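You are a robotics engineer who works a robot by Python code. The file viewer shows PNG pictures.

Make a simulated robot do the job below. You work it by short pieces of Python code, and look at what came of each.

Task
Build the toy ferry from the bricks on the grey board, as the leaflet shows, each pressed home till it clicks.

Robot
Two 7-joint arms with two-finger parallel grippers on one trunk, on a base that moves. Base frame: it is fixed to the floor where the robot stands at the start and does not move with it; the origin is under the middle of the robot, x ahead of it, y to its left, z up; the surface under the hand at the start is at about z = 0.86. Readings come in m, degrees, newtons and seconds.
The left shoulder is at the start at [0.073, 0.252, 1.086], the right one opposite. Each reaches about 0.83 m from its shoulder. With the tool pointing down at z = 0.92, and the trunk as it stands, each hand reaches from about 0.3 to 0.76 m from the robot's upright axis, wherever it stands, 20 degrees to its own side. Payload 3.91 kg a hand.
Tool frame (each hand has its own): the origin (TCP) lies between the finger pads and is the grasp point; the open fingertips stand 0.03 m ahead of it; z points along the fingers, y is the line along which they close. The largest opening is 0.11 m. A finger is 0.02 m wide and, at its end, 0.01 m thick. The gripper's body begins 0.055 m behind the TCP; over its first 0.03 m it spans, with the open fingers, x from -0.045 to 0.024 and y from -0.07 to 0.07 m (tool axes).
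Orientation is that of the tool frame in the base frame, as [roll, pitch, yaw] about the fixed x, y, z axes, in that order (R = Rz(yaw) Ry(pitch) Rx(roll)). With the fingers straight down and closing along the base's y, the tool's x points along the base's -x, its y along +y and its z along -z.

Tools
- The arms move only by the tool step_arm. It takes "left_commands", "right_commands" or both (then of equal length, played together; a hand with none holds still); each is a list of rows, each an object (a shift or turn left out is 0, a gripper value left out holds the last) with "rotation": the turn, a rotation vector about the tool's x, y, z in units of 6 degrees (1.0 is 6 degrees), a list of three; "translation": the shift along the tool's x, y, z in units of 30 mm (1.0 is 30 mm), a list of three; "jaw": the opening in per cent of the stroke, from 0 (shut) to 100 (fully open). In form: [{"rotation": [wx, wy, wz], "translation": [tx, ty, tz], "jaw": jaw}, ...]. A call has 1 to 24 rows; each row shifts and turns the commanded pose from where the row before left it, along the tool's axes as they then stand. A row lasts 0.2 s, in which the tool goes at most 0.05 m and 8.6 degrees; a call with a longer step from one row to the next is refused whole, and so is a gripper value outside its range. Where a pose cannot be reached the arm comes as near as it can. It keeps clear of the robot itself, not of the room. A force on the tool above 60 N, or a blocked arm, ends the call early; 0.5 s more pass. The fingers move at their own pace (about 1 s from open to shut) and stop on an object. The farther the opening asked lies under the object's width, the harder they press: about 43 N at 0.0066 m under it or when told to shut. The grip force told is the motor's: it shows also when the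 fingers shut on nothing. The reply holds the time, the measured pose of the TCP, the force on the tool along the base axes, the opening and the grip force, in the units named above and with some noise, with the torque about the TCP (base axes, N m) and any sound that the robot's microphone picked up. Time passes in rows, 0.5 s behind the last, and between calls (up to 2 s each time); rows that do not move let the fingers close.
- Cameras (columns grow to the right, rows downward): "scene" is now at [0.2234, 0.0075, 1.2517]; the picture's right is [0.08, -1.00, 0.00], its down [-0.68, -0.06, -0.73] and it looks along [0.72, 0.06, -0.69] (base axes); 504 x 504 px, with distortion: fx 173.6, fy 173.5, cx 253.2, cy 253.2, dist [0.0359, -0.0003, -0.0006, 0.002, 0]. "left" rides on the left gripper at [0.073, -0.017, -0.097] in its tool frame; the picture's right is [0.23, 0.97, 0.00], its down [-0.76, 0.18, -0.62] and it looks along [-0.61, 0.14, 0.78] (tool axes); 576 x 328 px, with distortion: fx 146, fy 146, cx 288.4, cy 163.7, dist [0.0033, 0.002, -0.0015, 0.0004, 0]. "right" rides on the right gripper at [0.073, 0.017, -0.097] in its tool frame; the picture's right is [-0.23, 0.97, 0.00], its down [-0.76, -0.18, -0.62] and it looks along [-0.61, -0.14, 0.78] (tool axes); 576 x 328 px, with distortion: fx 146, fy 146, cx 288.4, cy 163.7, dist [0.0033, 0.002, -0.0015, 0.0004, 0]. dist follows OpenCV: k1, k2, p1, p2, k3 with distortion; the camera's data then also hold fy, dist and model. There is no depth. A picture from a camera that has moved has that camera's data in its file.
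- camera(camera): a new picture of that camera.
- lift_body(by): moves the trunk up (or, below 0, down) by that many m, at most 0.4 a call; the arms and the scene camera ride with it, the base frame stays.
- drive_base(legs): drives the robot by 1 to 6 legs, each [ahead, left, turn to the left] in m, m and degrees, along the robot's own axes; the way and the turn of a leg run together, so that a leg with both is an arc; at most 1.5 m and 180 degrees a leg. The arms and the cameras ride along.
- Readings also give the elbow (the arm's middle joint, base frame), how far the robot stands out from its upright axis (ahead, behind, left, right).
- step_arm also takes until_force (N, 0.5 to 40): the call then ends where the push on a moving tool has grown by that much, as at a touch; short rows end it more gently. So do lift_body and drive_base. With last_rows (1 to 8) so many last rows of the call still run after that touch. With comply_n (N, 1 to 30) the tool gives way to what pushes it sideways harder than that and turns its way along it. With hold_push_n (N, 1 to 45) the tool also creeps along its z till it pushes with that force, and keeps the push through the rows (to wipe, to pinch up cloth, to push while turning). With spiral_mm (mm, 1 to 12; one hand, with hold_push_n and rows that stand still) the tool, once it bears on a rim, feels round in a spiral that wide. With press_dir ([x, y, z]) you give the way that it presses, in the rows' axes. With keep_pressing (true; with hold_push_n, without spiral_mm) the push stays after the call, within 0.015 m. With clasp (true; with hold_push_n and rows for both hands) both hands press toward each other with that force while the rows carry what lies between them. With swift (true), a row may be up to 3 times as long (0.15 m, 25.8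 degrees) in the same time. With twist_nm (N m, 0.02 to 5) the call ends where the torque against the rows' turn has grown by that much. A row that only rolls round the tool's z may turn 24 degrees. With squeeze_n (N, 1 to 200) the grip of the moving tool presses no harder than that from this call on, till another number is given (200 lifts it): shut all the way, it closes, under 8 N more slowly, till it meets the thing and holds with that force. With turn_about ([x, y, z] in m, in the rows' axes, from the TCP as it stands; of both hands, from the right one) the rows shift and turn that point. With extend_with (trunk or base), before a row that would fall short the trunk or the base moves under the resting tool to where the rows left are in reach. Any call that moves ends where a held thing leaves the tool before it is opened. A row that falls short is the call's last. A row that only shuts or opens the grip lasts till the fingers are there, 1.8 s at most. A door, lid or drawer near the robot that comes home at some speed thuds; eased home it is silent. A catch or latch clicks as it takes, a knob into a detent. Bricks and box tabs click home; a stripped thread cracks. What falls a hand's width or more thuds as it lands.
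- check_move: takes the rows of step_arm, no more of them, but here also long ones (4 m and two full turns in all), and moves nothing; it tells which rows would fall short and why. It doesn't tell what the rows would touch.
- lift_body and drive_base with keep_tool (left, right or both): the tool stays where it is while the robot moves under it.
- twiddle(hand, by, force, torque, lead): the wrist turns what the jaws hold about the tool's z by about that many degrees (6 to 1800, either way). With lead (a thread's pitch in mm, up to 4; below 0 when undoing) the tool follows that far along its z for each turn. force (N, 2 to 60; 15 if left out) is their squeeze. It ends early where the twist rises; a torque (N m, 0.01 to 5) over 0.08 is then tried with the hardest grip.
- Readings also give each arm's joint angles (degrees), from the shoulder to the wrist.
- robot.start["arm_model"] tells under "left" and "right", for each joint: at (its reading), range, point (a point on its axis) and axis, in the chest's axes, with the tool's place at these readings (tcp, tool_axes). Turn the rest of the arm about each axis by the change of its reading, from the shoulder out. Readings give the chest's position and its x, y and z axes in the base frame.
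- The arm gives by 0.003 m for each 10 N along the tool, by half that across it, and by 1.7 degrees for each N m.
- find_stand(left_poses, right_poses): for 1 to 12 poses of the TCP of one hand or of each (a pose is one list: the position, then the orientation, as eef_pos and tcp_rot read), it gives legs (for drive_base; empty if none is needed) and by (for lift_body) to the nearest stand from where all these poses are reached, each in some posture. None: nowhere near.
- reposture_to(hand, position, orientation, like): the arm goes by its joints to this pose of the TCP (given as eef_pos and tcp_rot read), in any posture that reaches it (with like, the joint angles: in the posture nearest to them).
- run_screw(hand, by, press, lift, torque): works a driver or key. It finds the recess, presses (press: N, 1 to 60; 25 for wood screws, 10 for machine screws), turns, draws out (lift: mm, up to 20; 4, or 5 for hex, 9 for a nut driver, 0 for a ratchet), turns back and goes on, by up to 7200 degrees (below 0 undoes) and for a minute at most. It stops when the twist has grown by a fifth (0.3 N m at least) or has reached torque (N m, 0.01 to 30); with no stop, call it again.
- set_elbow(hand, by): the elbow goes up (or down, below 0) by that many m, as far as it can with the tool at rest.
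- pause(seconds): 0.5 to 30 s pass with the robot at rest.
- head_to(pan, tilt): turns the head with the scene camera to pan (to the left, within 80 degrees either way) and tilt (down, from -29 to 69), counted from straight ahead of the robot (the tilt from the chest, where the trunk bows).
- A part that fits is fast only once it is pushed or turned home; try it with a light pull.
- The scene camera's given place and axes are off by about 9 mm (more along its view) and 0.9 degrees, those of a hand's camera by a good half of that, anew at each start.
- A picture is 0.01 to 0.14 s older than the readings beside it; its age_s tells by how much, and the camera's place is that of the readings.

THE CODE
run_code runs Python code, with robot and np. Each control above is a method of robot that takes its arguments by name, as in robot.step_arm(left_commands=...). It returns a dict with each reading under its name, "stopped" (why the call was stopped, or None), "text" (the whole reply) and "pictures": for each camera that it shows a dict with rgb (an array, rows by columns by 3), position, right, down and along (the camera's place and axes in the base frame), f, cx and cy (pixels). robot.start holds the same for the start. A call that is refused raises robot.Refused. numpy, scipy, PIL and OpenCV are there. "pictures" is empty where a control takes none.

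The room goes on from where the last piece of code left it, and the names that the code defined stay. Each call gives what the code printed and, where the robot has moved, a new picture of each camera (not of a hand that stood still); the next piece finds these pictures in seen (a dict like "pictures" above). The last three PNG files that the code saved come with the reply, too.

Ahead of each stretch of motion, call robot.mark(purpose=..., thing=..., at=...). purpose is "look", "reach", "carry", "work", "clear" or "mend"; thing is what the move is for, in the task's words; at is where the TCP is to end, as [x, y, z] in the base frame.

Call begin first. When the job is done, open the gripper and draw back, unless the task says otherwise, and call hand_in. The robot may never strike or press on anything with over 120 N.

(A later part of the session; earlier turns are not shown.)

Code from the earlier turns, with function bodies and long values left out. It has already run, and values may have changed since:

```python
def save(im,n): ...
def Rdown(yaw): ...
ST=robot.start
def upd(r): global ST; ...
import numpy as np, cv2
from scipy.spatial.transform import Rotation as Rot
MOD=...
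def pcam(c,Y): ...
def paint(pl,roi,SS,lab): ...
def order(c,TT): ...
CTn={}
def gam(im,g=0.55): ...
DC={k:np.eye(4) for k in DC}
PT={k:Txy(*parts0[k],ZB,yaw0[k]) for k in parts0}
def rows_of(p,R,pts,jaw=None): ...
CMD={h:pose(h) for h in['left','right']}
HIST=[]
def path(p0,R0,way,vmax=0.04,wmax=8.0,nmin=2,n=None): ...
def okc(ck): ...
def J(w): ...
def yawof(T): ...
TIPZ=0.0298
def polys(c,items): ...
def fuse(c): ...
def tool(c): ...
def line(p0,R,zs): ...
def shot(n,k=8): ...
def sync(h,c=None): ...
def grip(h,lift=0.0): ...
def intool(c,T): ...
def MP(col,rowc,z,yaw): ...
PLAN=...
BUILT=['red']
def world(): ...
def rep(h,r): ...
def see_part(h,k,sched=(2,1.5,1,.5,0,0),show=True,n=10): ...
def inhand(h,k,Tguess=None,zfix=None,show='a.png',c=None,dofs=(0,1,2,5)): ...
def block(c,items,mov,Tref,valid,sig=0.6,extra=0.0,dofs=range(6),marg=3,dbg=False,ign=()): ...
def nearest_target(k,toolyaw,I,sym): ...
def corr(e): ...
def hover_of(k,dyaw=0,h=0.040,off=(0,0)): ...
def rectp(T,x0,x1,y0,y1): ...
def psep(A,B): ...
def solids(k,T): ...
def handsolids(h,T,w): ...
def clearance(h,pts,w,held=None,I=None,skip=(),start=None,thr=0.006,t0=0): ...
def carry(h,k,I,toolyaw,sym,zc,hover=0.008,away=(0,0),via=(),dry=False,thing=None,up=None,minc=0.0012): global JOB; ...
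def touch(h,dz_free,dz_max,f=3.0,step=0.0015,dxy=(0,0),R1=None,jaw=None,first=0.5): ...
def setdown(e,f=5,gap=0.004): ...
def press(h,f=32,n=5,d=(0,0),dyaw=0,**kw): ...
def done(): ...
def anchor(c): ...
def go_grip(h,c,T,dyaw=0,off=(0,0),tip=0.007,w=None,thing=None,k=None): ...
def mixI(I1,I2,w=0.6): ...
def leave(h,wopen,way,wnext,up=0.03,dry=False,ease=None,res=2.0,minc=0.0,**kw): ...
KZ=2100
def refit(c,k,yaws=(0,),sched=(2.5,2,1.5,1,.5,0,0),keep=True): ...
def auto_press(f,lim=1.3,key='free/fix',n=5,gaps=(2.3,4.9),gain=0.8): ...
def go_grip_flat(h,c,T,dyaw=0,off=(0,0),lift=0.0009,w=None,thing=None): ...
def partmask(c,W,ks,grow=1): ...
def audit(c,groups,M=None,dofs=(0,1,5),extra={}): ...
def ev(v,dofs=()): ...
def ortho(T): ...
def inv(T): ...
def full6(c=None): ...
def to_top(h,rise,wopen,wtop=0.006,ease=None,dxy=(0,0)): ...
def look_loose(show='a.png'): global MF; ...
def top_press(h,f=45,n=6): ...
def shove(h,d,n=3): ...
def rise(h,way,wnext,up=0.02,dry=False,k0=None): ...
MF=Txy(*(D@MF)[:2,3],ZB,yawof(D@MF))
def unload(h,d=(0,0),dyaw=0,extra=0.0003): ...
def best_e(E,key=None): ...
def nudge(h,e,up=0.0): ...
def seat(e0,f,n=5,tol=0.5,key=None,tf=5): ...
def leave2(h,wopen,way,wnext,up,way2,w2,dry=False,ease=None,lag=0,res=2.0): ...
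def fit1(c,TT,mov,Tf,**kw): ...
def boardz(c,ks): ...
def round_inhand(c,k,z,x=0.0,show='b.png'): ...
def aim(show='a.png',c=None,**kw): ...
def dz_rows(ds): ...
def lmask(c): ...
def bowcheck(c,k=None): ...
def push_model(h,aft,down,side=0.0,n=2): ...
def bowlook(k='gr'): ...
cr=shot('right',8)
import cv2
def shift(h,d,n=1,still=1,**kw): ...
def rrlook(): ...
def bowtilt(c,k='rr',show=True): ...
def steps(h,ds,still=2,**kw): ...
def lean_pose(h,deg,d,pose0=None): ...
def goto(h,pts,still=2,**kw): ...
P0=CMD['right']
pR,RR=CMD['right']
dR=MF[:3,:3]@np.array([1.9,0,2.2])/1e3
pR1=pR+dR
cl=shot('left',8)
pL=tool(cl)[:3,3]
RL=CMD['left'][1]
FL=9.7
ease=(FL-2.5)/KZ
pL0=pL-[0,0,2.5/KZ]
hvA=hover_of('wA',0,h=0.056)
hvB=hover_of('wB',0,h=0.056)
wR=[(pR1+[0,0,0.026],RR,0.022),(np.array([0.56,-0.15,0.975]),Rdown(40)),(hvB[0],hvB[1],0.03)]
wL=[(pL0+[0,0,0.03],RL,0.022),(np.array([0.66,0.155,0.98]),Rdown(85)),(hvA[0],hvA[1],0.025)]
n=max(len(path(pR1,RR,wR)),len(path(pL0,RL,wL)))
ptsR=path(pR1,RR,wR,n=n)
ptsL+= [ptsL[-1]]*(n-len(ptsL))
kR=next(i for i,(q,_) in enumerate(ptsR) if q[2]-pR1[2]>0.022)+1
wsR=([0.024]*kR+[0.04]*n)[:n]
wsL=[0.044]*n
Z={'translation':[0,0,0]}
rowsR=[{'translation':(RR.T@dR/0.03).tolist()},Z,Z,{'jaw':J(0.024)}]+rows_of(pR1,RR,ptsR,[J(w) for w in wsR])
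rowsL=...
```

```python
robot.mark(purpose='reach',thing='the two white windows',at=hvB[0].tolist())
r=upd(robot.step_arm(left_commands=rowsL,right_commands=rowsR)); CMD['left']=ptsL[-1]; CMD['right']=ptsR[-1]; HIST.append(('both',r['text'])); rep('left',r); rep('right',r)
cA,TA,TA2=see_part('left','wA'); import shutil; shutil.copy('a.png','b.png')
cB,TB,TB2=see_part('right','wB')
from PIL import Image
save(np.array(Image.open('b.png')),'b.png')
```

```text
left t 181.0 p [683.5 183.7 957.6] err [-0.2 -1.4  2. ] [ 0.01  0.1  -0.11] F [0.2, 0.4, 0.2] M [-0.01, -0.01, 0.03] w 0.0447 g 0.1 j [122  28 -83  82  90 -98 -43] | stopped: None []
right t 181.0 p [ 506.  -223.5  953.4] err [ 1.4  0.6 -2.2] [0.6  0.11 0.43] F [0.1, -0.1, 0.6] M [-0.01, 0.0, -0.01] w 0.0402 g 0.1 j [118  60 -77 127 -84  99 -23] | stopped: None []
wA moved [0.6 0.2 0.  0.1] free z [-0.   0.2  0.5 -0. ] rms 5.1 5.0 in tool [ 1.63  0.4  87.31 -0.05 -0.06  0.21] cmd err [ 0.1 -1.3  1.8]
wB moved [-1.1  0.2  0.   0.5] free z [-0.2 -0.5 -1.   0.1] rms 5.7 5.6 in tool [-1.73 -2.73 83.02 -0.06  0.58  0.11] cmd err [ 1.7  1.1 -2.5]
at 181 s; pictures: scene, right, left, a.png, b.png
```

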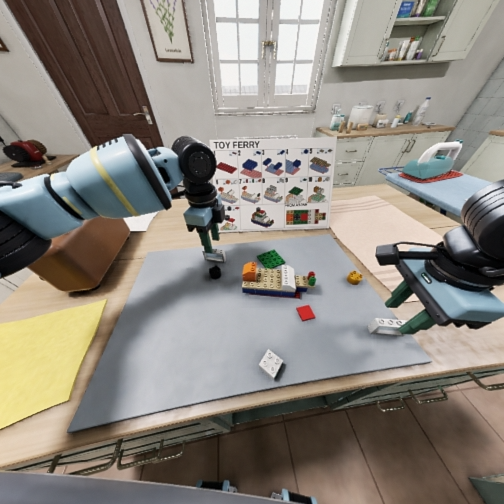

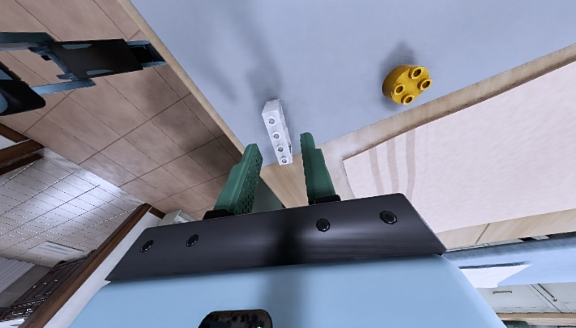

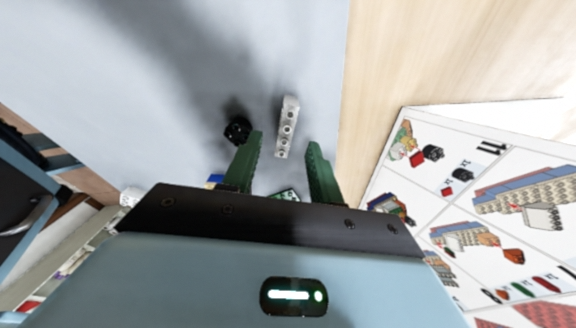

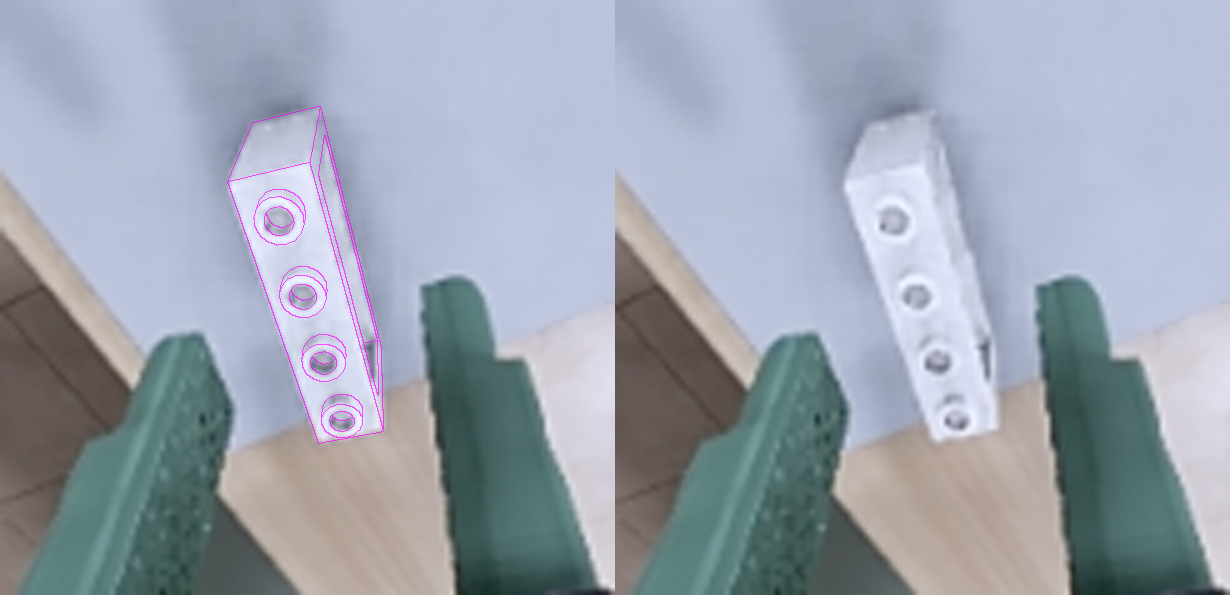

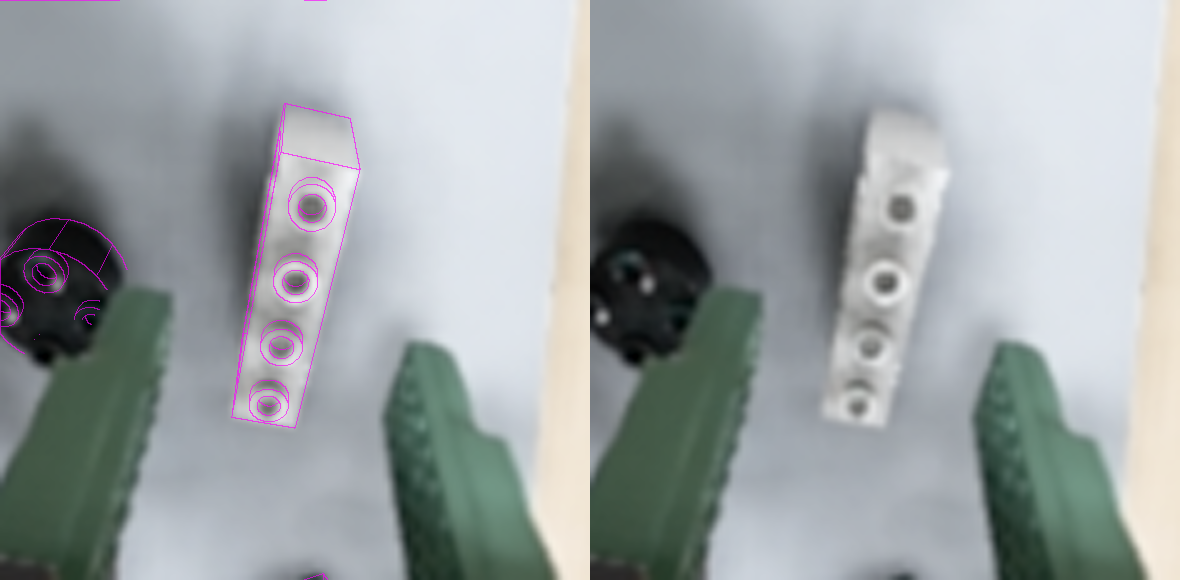

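```python
cs=shot('scene',30); im=cs['rgb']
A=cv2.resize(gam(im[240:320,195:330],0.9),None,fx=9,fy=9,interpolation=cv2.INTER_CUBIC); save(A,'a.png')
B=cv2.resize(im[150:232,212:335],None,fx=10,fy=10,interpolation=cv2.INTER_CUBIC); save(B,'b.png')
import glob,os; print(sorted(glob.glob('*.png')))
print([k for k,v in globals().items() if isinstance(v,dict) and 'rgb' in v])
```

```text
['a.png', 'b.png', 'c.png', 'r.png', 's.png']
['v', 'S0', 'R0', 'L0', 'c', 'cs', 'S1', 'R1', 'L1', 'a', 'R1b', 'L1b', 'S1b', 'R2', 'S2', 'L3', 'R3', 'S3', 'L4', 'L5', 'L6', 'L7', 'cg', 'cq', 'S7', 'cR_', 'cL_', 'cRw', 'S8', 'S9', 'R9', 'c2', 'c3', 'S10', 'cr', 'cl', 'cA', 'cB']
at 181 s; pictures: a.png, b.png
```

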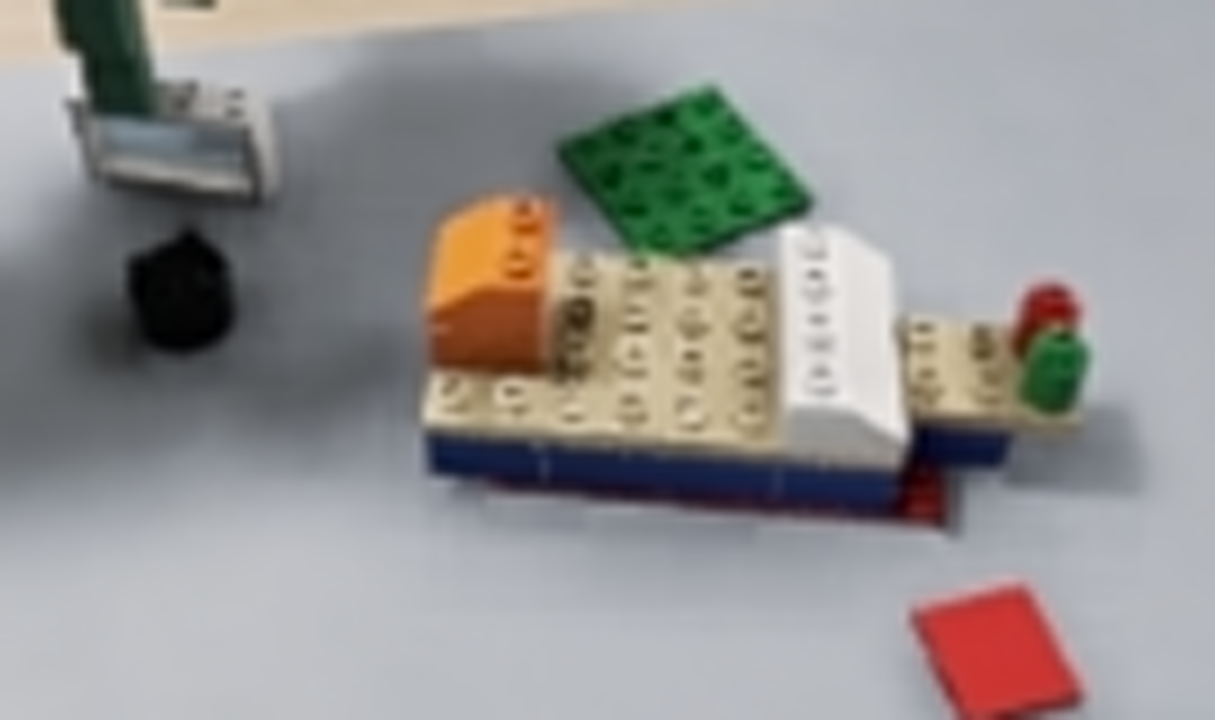

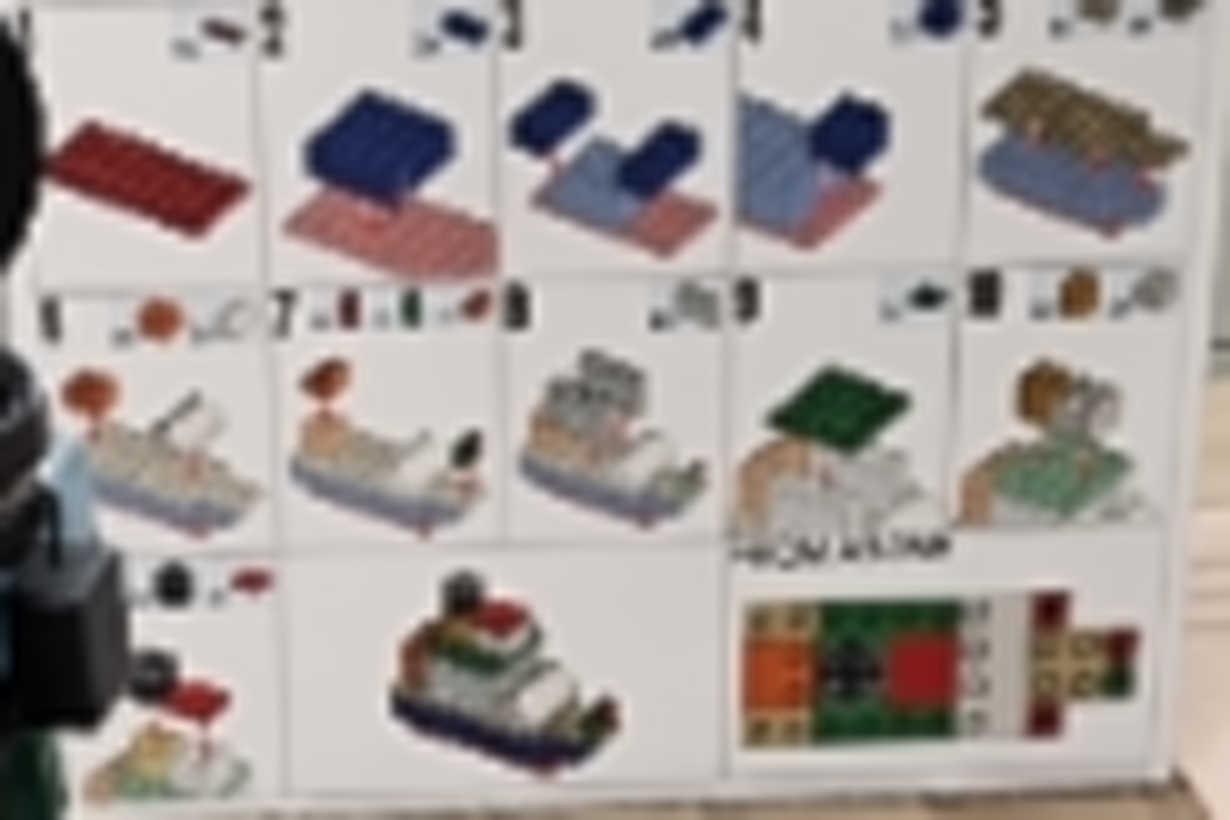

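```python
A=cv2.resize(gam(im[305:345,360:420],1.3),None,fx=13,fy=13,interpolation=cv2.INTER_CUBIC)
B=cv2.resize(gam(cr['rgb'][145:195,368:456],1.3),None,fx=10,fy=10,interpolation=cv2.INTER_CUBIC)
H=max(A.shape[0],B.shape[0]); pad=lambda X: np.vstack([X,np.zeros((H-X.shape[0],X.shape[1],3),X.dtype)])
save(np.hstack([pad(A),pad(B)]),'a.png')
for nm in('S1','S7','S10'):
    print(nm,np.round(globals()[nm]['position'],3))
C=[cv2.resize(gam(globals()[nm]['rgb'][235:275,190:240],1.2),None,fx=11,fy=11,interpolation=cv2.INTER_CUBIC) for nm in('S7','S10')]
save(np.hstack(C),'b.png')
```

```text
S1 [0.324 0.037 1.252]
S7 [0.323 0.037 1.251]
S10 [0.32  0.037 1.257]
at 181 s; pictures: a.png, b.png
```

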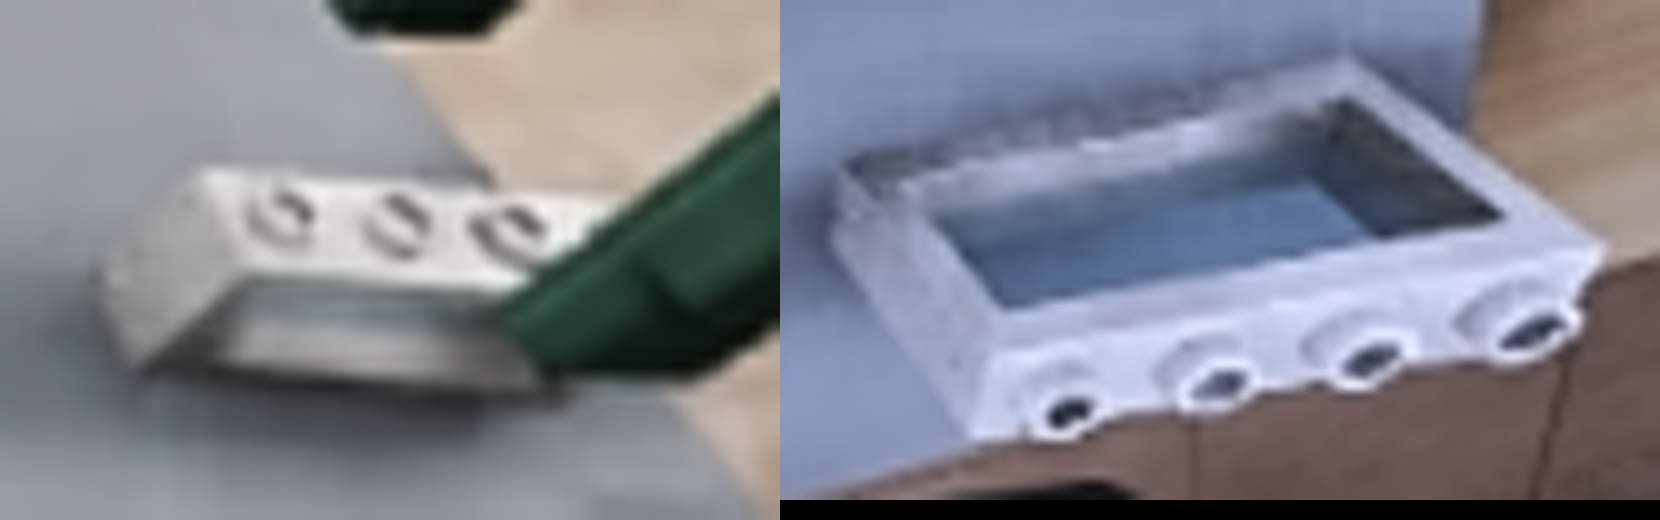

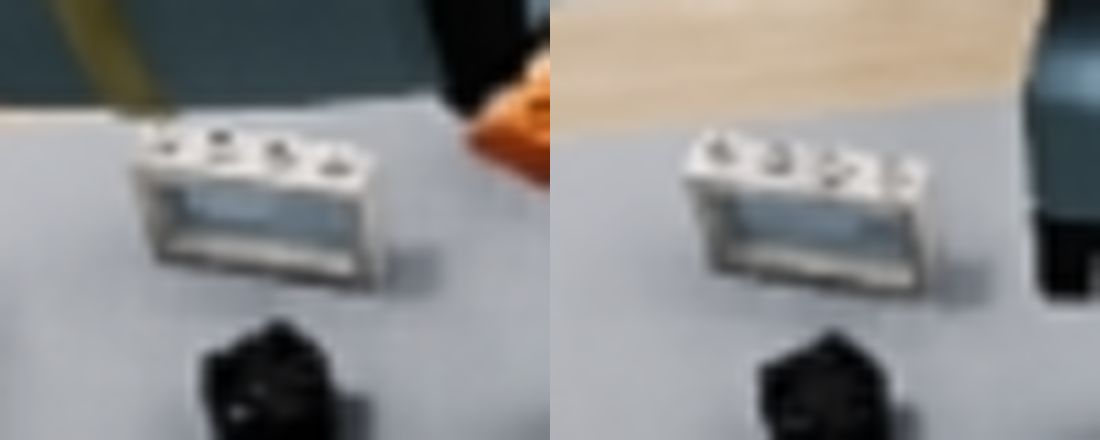

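```python
def grip_plan(h,c,T,dyaw=0,off=(0,0),tip=0.007,w=None,n=None):
    anchor(c); p=(T@[off[0],off[1],0,1])[:3]; p[2]+=TIPZ+tip; Rg=Rdown(yawof(T)+dyaw)
    p0,R0_=CMD[h]; mid=np.r_[p[:2],min(p0[2]-0.2*(p0[2]-p[2]),p[2]+0.03)]
    pts=path(p0,R0_,[(mid,Rg,0.02),(p,Rg,0.015)],n=n); rows=rows_of(p0,R0_,pts,None if w is None else J(w))
    cl=clearance(h,pts,w or ST[h+'_grip_width'],thr=0.006); print(h,len(pts),'rows; near:',cl)
    if any(v[0]<1.0 for v in cl.values()): raise RuntimeError('too near')
    return pts,rows+[{'translation':[0,0,0]},{'jaw':0.0}]
pl,rl=grip_plan('left',cA,TA,tip=0.012,w=0.034,n=4); pr,rr_=grip_plan('right',cB,TB,tip=0.012,w=0.034,n=4)
ck=robot.check_move(left_commands=rl,right_commands=rr_); assert okc(ck),ck['text']
robot.mark(purpose='reach',thing='the two white windows',at=pl[-1][0].tolist())
r=upd(robot.step_arm(left_commands=rl,right_commands=rr_)); CMD['left']=pl[-1]; CMD['right']=pr[-1]; HIST.append(('both',r['text'])); rep('left',r); rep('right',r)
cgA,IA1,IA2=inhand('left','wA',show='a.png'); cgB,IB1,IB2=inhand('right','wB',show='b.png')
print('by hover fit: A',intool(cgA,TA),'B',intool(cgB,TB))
```

```text
left 4 rows; near: {}
right 4 rows; near: {}
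left t 182.5 p [684.7 186.4 911.9] err [0.4 1.1 0.3] [0.   0.   0.22] F [-0.2, -0.3, -0.7] M [-0.02, -0.01, 0.01] w 0.0146 g 43.3 j [118  29 -84  83  87 -95 -42] | stopped: None []
right t 182.5 p [ 505.1 -224.2  913.5] err [ 1.6 -0.3  1.9] [-0.6  -0.01  0.07] F [-0.3, -0.4, -0.3] M [-0.02, 0.03, 0.02] w 0.0147 g 42.7 j [113  60 -78 129 -90  97 -23] | stopped: None []
wA z fixed [-1.34  0.2  41.68  0.02 -0.07 -1.27] rms 5.8 | free [-0.76  0.07 40.93  0.02 -0.07 -1.07] rms 5.6
wB z fixed [-0.81 -0.35 42.7   0.02 -0.58  0.61] rms 6.0 | free [-0.84 -0.63 43.83  0.03 -0.58  0.08] rms 5.4
by hover fit: A [-0.76  0.07 41.68  0.02 -0.07 -0.21] B [ 1.26 -2.07 42.68  0.03 -0.58  0.03]
at 183 s; pictures: scene, right, left, a.png, b.png
```

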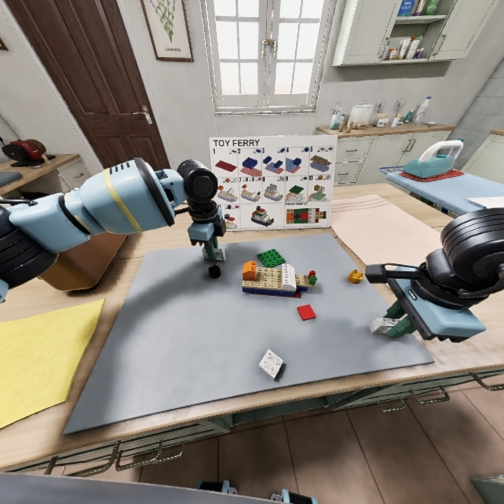

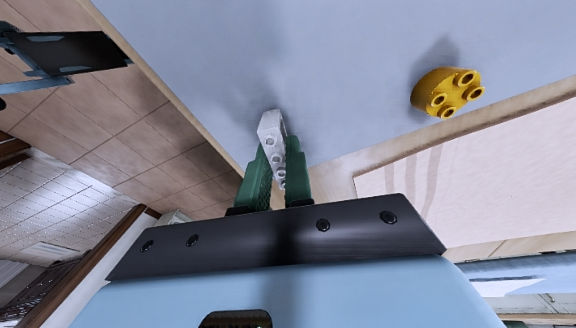

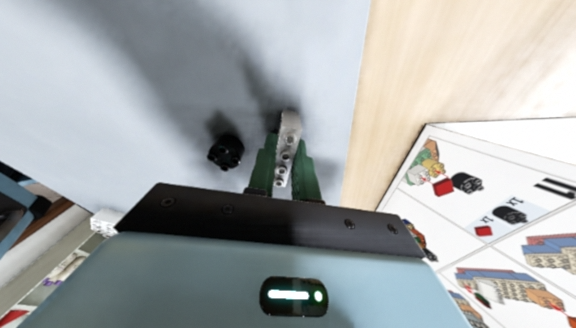

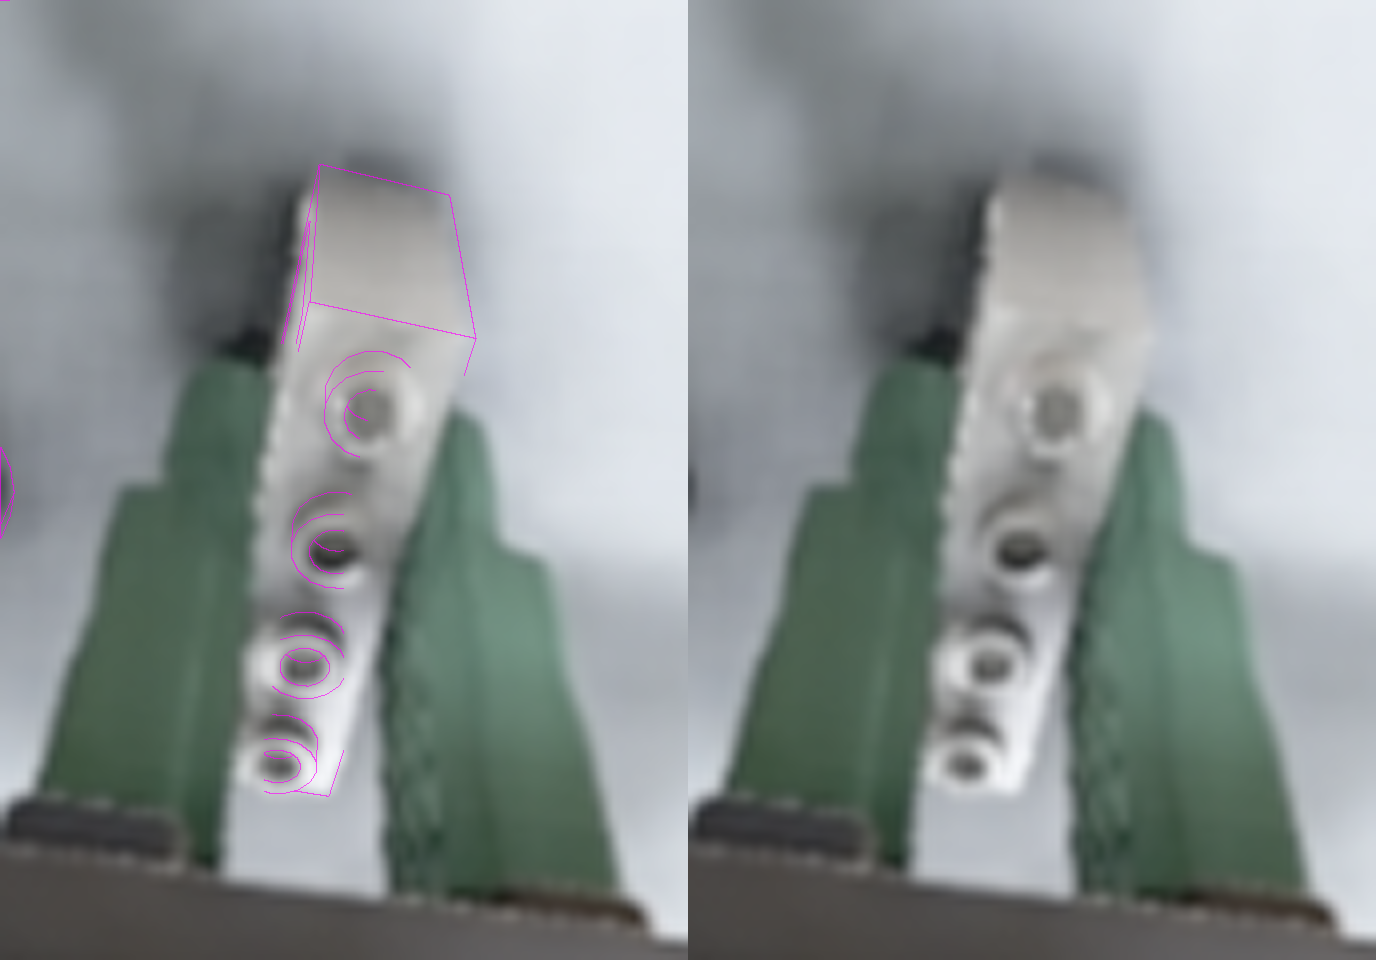

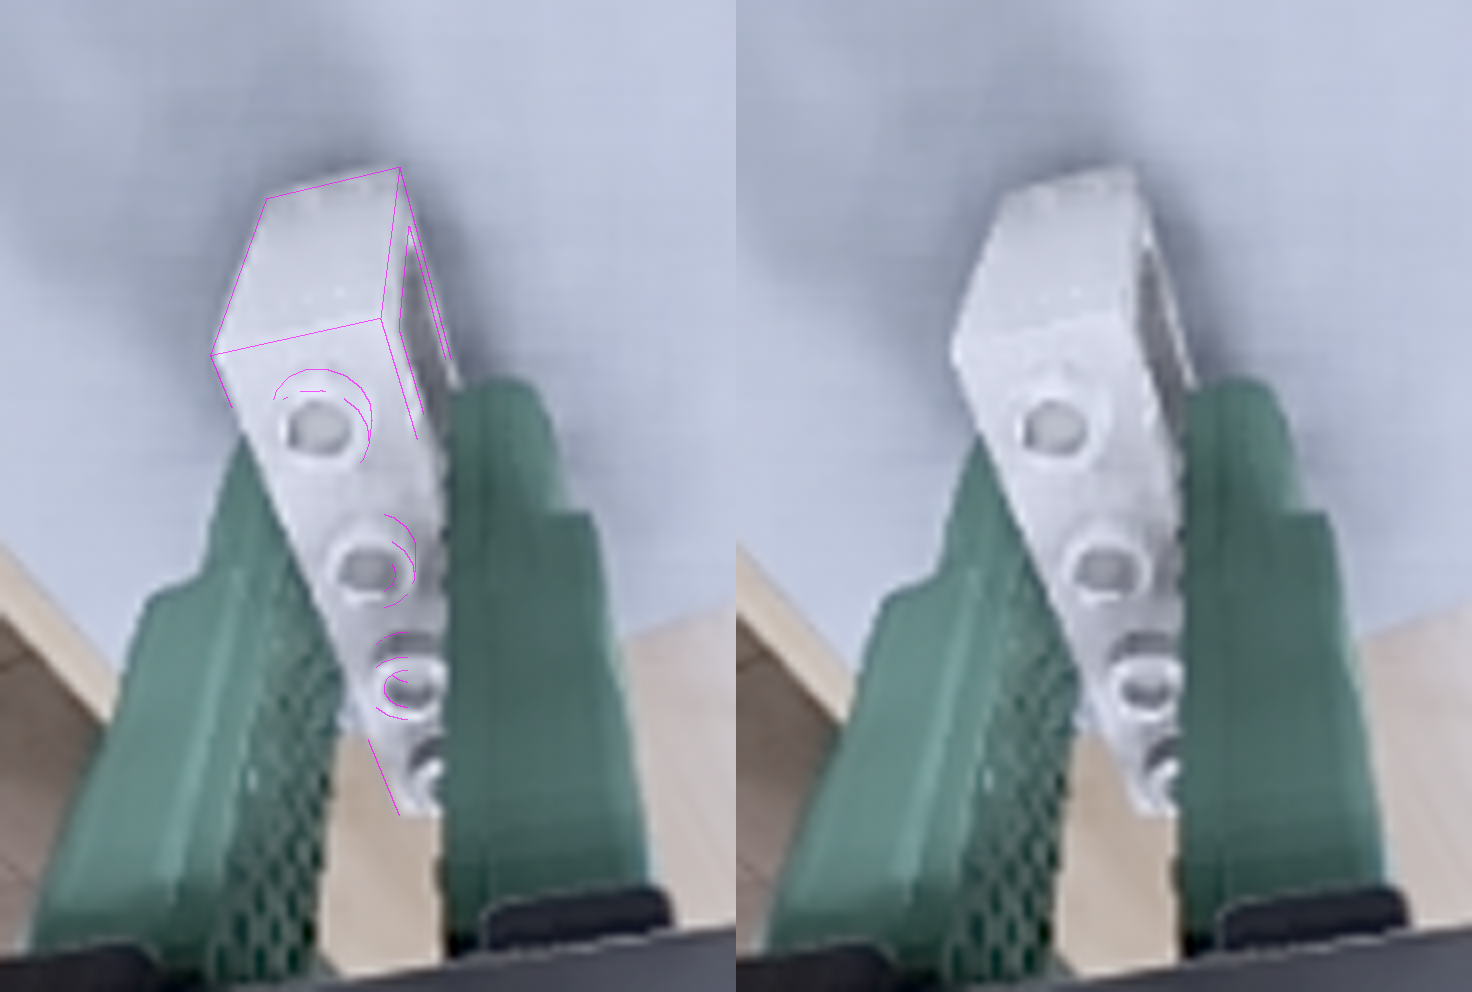

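```python
def tallmask(c,k,I):
    """as hand_valid, but keep what the held part shows in front of the far finger"""
    h=c['name']; w=c['w']; Ti=inv(CTn[h]@DC[h]); s=1 if h=='right' else -1; o=np.zeros(c['valid'].shape,np.uint8)
    for B in([[x,s*(w/2+y),z] for z in(0.0,0.03) for x in(-.0102,.0102) for y in(0,.0095)],[[x,s*(w/2+y),z] for z,xx,yy in((0.007,.0105,.0165),(-0.056,.012,.02)) for x in(-xx,xx) for y in(0,yy)]):
        P=pcam(c,np.array(B)@Ti[:3,:3].T+Ti[:3,3]); cv2.fillConvexPoly(o,cv2.convexHull(np.round(P*16).astype(np.int32)),1,8,4)
    o=cv2.dilate(o,np.ones((3,3),np.uint8)); W={k:tool(c)@I}; Hh,Ww=o.shape; L=paint(polys(c,order(c,W)),(0,0,Ww,Hh),2,{})[::2,::2]
    m=cv2.erode((L>0).astype(np.uint8),np.ones((3,3),np.uint8)); c2=dict(c); c2['valid']=(c['valid']|(m&(1-o))).astype(np.uint8); return c2
cgA2=tallmask(cgA,'wA',IA2); cgB2=tallmask(cgB,'wB',IB2)
_,IA1,IA2=inhand('left','wA',Tguess=IA1,c=cgA2,show='a.png'); _,IB1,IB2=inhand('right','wB',Tguess=IB1,c=cgB2,show='b.png')
for h,k,c_,I_ in(('left','wA',cgA2,IA2),('right','wB',cgB2,IB2)):
    W=world(); W[k]=tool(c_)@I_; D,b=fit1(c_,W,[k],W[k],dofs=range(6),sched=(.5,0,0,0,0)); print(k,'6 dof',intool(c_,D@W[k]),b['ex'])
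```

```text
wA z fixed [-1.25  0.14 41.68  0.02 -0.07 -0.79] rms 5.9 | free [-0.4  -0.03 40.52  0.02 -0.07 -0.77] rms 5.7
wB z fixed [-0.21 -0.34 42.69  0.03 -0.58  0.04] rms 6.5 | free [-0.79 -0.72 44.37  0.03 -0.58 -0.16] rms 6.3
wA 6 dof [-3.78  0.34 42.85 -0.11  2.31 -0.94] 0.653269265071603
wB 6 dof [-0.68 -1.   42.93  1.21  0.36 -0.27] 0.7677768416743882
at 183 s; pictures: a.png, b.png
```

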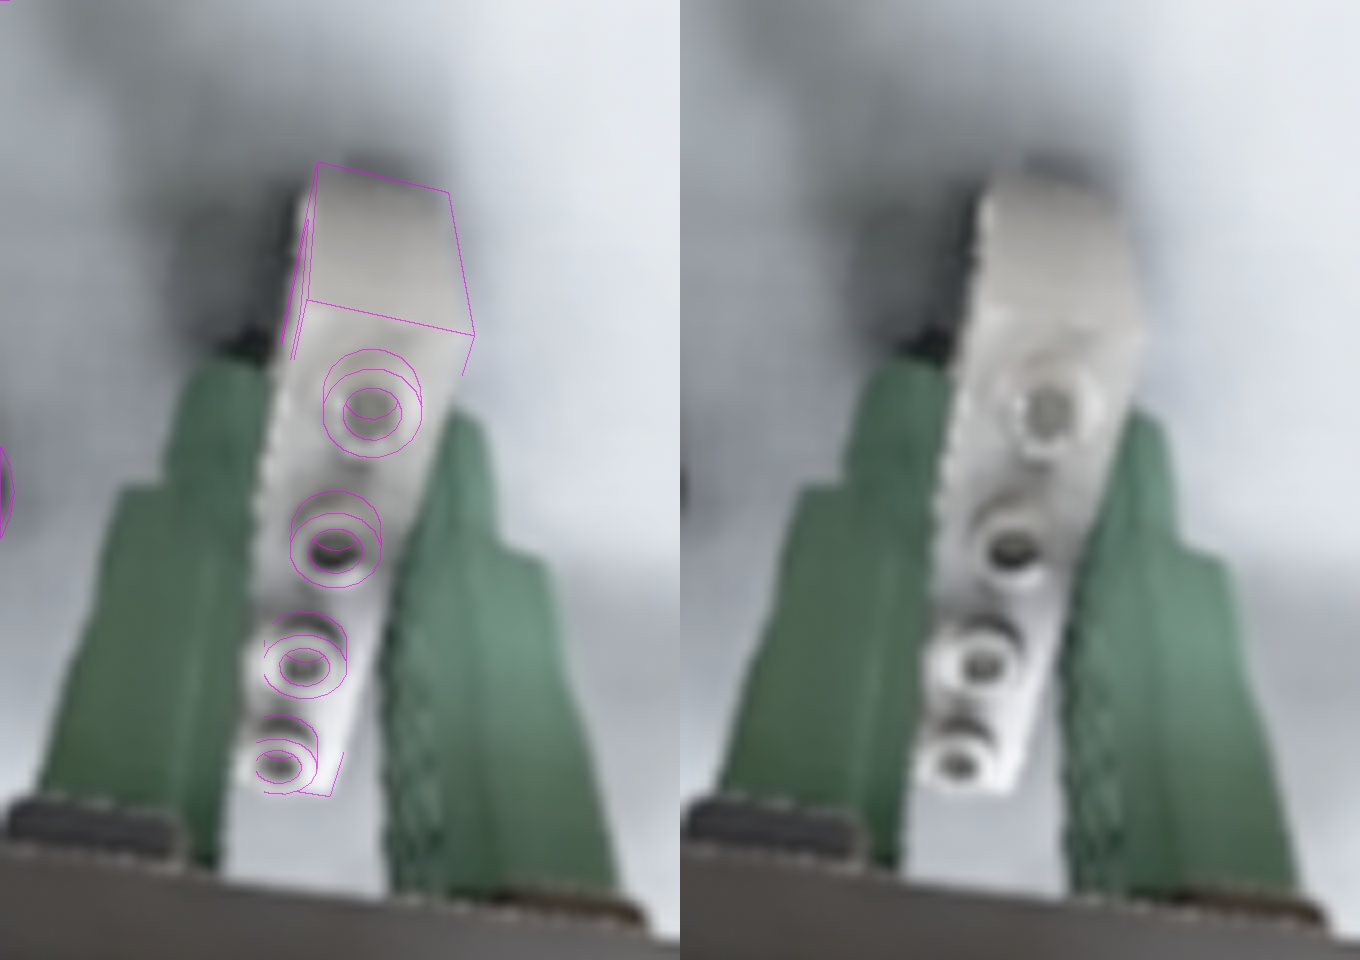

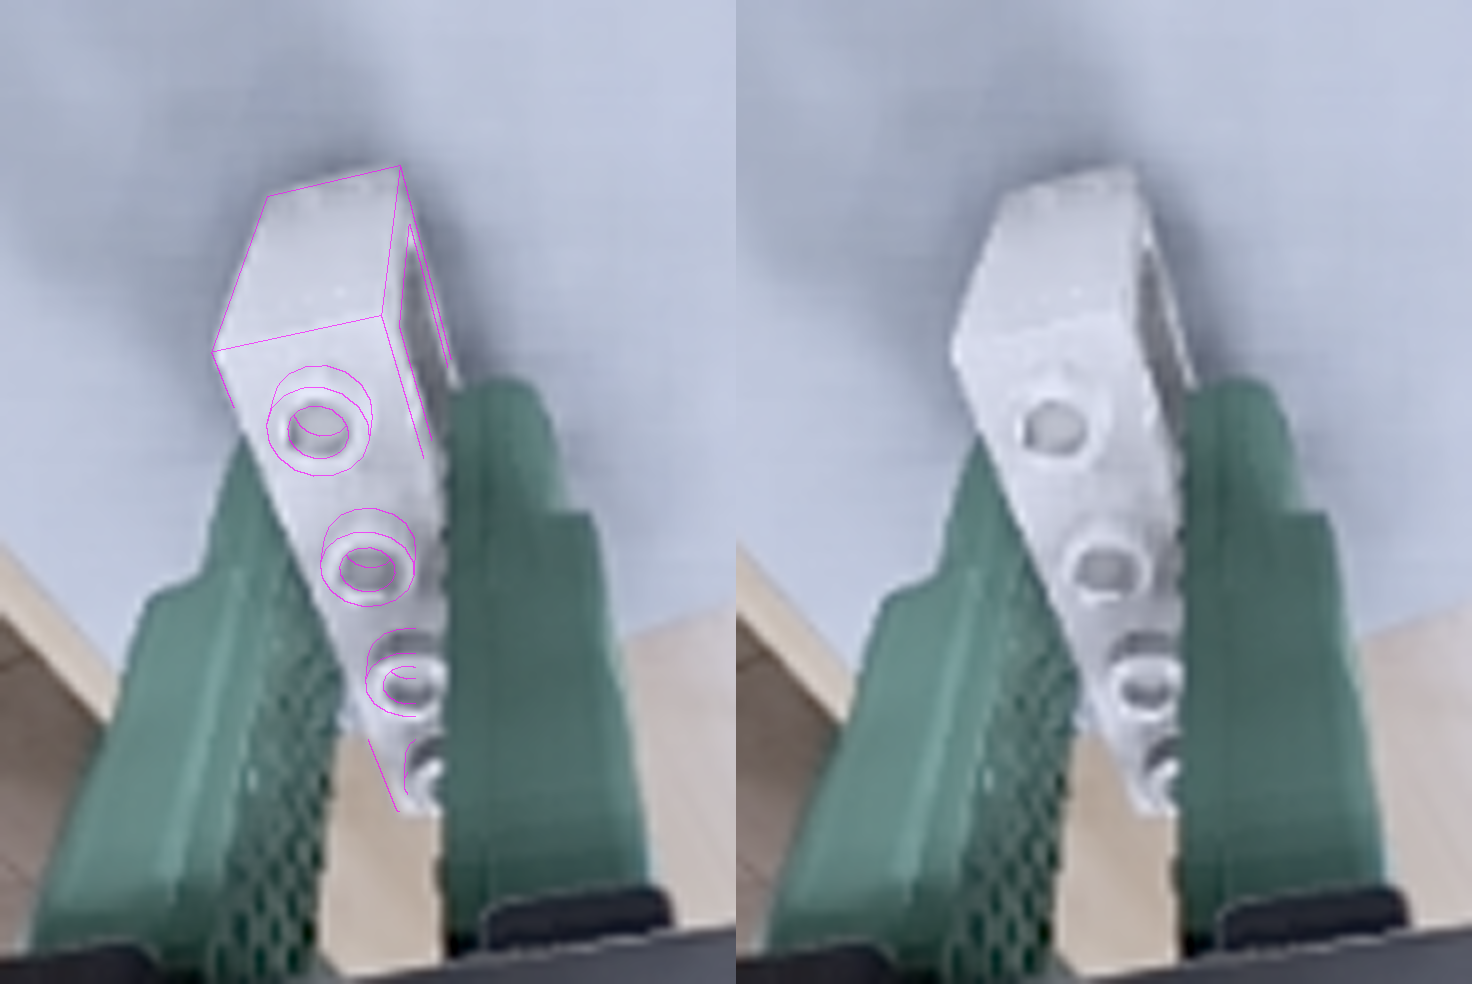

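```python
def mkI(I,xyz,yaw=None):
    I=I.copy(); I[:3,3]=np.array(xyz)/1e3
    if yaw is not None:
        F=np.diag([1,-1,-1.]); e=Rot.from_matrix(F@I[:3,:3]).as_euler('xyz',degrees=True); e[2]=yaw; I[:3,:3]=F@Rot.from_euler('xyz',e,degrees=True).as_matrix()
    return I
IA=mkI(IA1,(-0.9,0.05,41.3),-0.45); IB=mkI(IB1,(-0.4,-0.3,43.1),0.0)
anchor(cgA); anchor(cgB)
via=[(np.array([0.662,0.075,0.966]),Rdown(88))]
r=carry('left','wA',IA,89,180,0.054,hover=0.008,away=(-0.0012,0.0015),via=via,thing='white window, far side',up=0.03,minc=0.0008)
c=tallmask(shot('left',12),'wA',IA); E=aim(c=c)
```

```text
8 rows; near: {('tip', 'os'): (np.float64(4.8), 5), ('part', 'o22'): (np.float64(1.8), 7), ('part', 'ws'): (np.float64(1.5), 7), ('part', 'os'): (np.float64(1.8), 7), ('part', 'tB'): (np.float64(4.0), 7), ('part', 'tA'): (np.float64(4.0), 7)}
left t 184.6 p [623.9  26.  950.5] err [-1.   1.3 -0.8] [ 0.37 -0.09 -0.1 ] F [0.9, 0.1, 0.3] M [0.01, 0.03, -0.01] w 0.0145 g 43.4 j [123   9 -83  82  91 -98 -18] | stopped: None []
model moved [ 0.42  0.26  0.   -0.03] free z [0.02 0.03 0.1  0.  ] ex 0.79 | part [-1.02 -0.   41.3   0.02 -0.07 -0.19] [-0.86 -0.03 41.07 -0.22] ex 0.70
   fix/fix target minus part [ 0.21 -1.85 -7.83 -0.2 ]
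   free/fix target minus part [ 0.23 -1.82 -7.73 -0.2 ]
   free/free target minus part [ 0.25 -1.98 -7.96 -0.18]
at 185 s; pictures: scene, left, a.png
```

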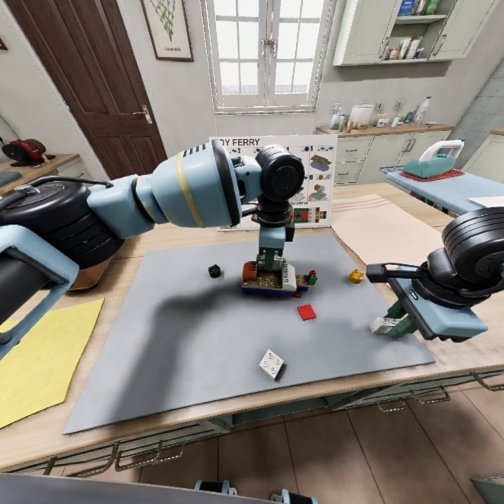

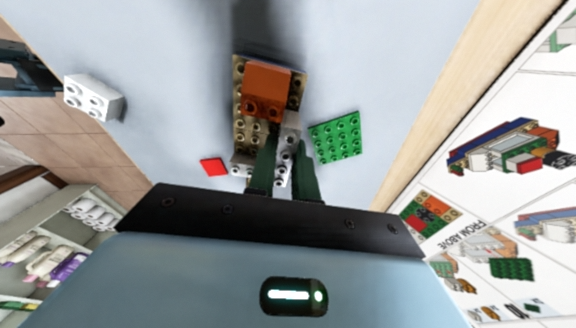

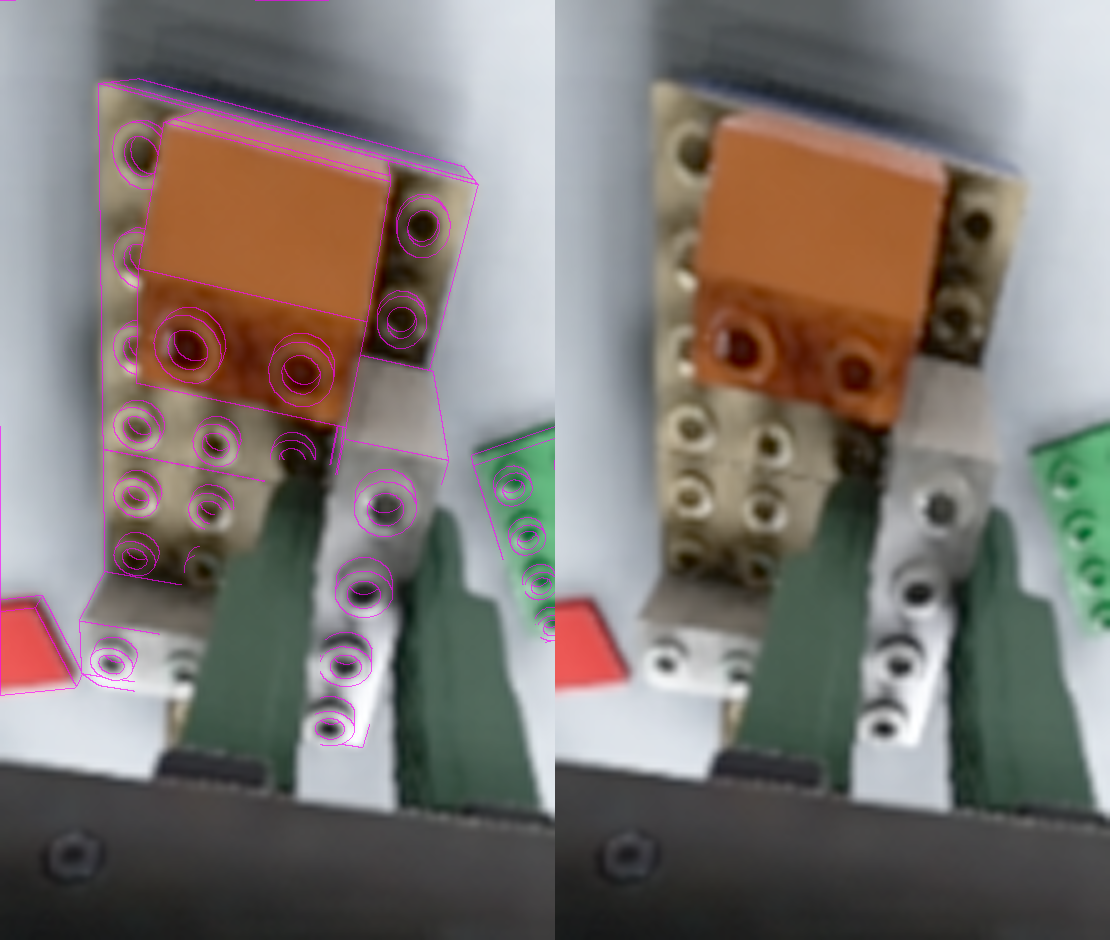

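```python
_shot0=shot
def shot(n,k=8):
    c=_shot0(n,k)
    if JOB.get('k') in('wA','wB') and JOB['k'] not in BUILT and n==JOB['h']: c=tallmask(c,JOB['k'],JOB['I'])
    return c
JOB['I']=mkI(JOB['I'],(-0.95,0.0,41.2),-0.25)
ok=seat([0.23,-1.9,-7.8,-0.2],22,n=5)
```

```text
left t 186.3 p [624.8  22.8 946.8] err [-0.4  0.   0. ] [ 0.27 -0.19  0.1 ] F [-0.4, 0.0, -1.3] M [0.03, 0.01, 0.0] w 0.0145 g 42.3 j [122   9 -83  82  90 -97 -18] | stopped: stopped in row 6 (left hand): the force on the tool changed by as much as was asked; the commanded pose now lies on the row's line, as far along as the tool got []
over seat by 3.2
model moved [ 0.75 -1.2   0.    0.07] free z [-0.09 -0.14 -0.53 -0.02] ex 0.76 | part [-0.95 -0.01 41.2   0.02 -0.07 -0.19] [-0.85 -0.03 41.06 -0.2 ] ex 0.72
   fix/fix target minus part [ 0.01 -0.39 -3.35 -0.11]
   free/fix target minus part [-0.07 -0.53 -3.87 -0.13]
   free/free target minus part [-0.06 -0.63 -4.02 -0.12]
left t 186.6 p [624.8  22.8 946.8] err [-0.3  0.6  0. ] [ 0.27 -0.19  0.23] F [0.3, -0.3, -1.3] M [0.04, -0.01, 0.0] w 0.0145 g 42.8 j [122   9 -83  82  90 -97 -18] | stopped: None []
model moved [-0.02 -0.    0.   -0.01] free z [-0.08 -0.14 -0.53 -0.01] ex 0.76 | part [-0.95 -0.02 41.2   0.02 -0.07 -0.19] [-0.85 -0.03 41.05 -0.21] ex 0.71
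   fix/fix target minus part [ 0.   -0.4  -3.35 -0.12]
   free/fix target minus part [-0.08 -0.54 -3.88 -0.13]
   free/free target minus part [-0.06 -0.64 -4.03 -0.12]
left t 187.8 p [623.6  24.  943.6] err [-1.5  1.8 -3.2] [-0.04 -0.38  0.23] F [0.6, 2.1, 21.7] M [0.15, 0.12, -0.02] w 0.0145 g 43.2 j [122   9 -83  82  90 -97 -18] | stopped: None ['heard: click']
over seat by 0.6
model moved [-0.45  0.18  0.    0.07] free z [-0.   -0.01 -0.06  0.  ] ex 0.78 | part [-0.93 -0.01 41.2   0.02 -0.07 -0.13] [-0.85 -0.02 41.08 -0.17] ex 0.70
   fix/fix target minus part [-0.   -0.54 -0.71 -0.12]
   free/fix target minus part [-0.   -0.56 -0.76 -0.11]
   free/free target minus part [ 0.01 -0.64 -0.89 -0.08]
CLICK
at 188 s; pictures: scene, left, a.png
```

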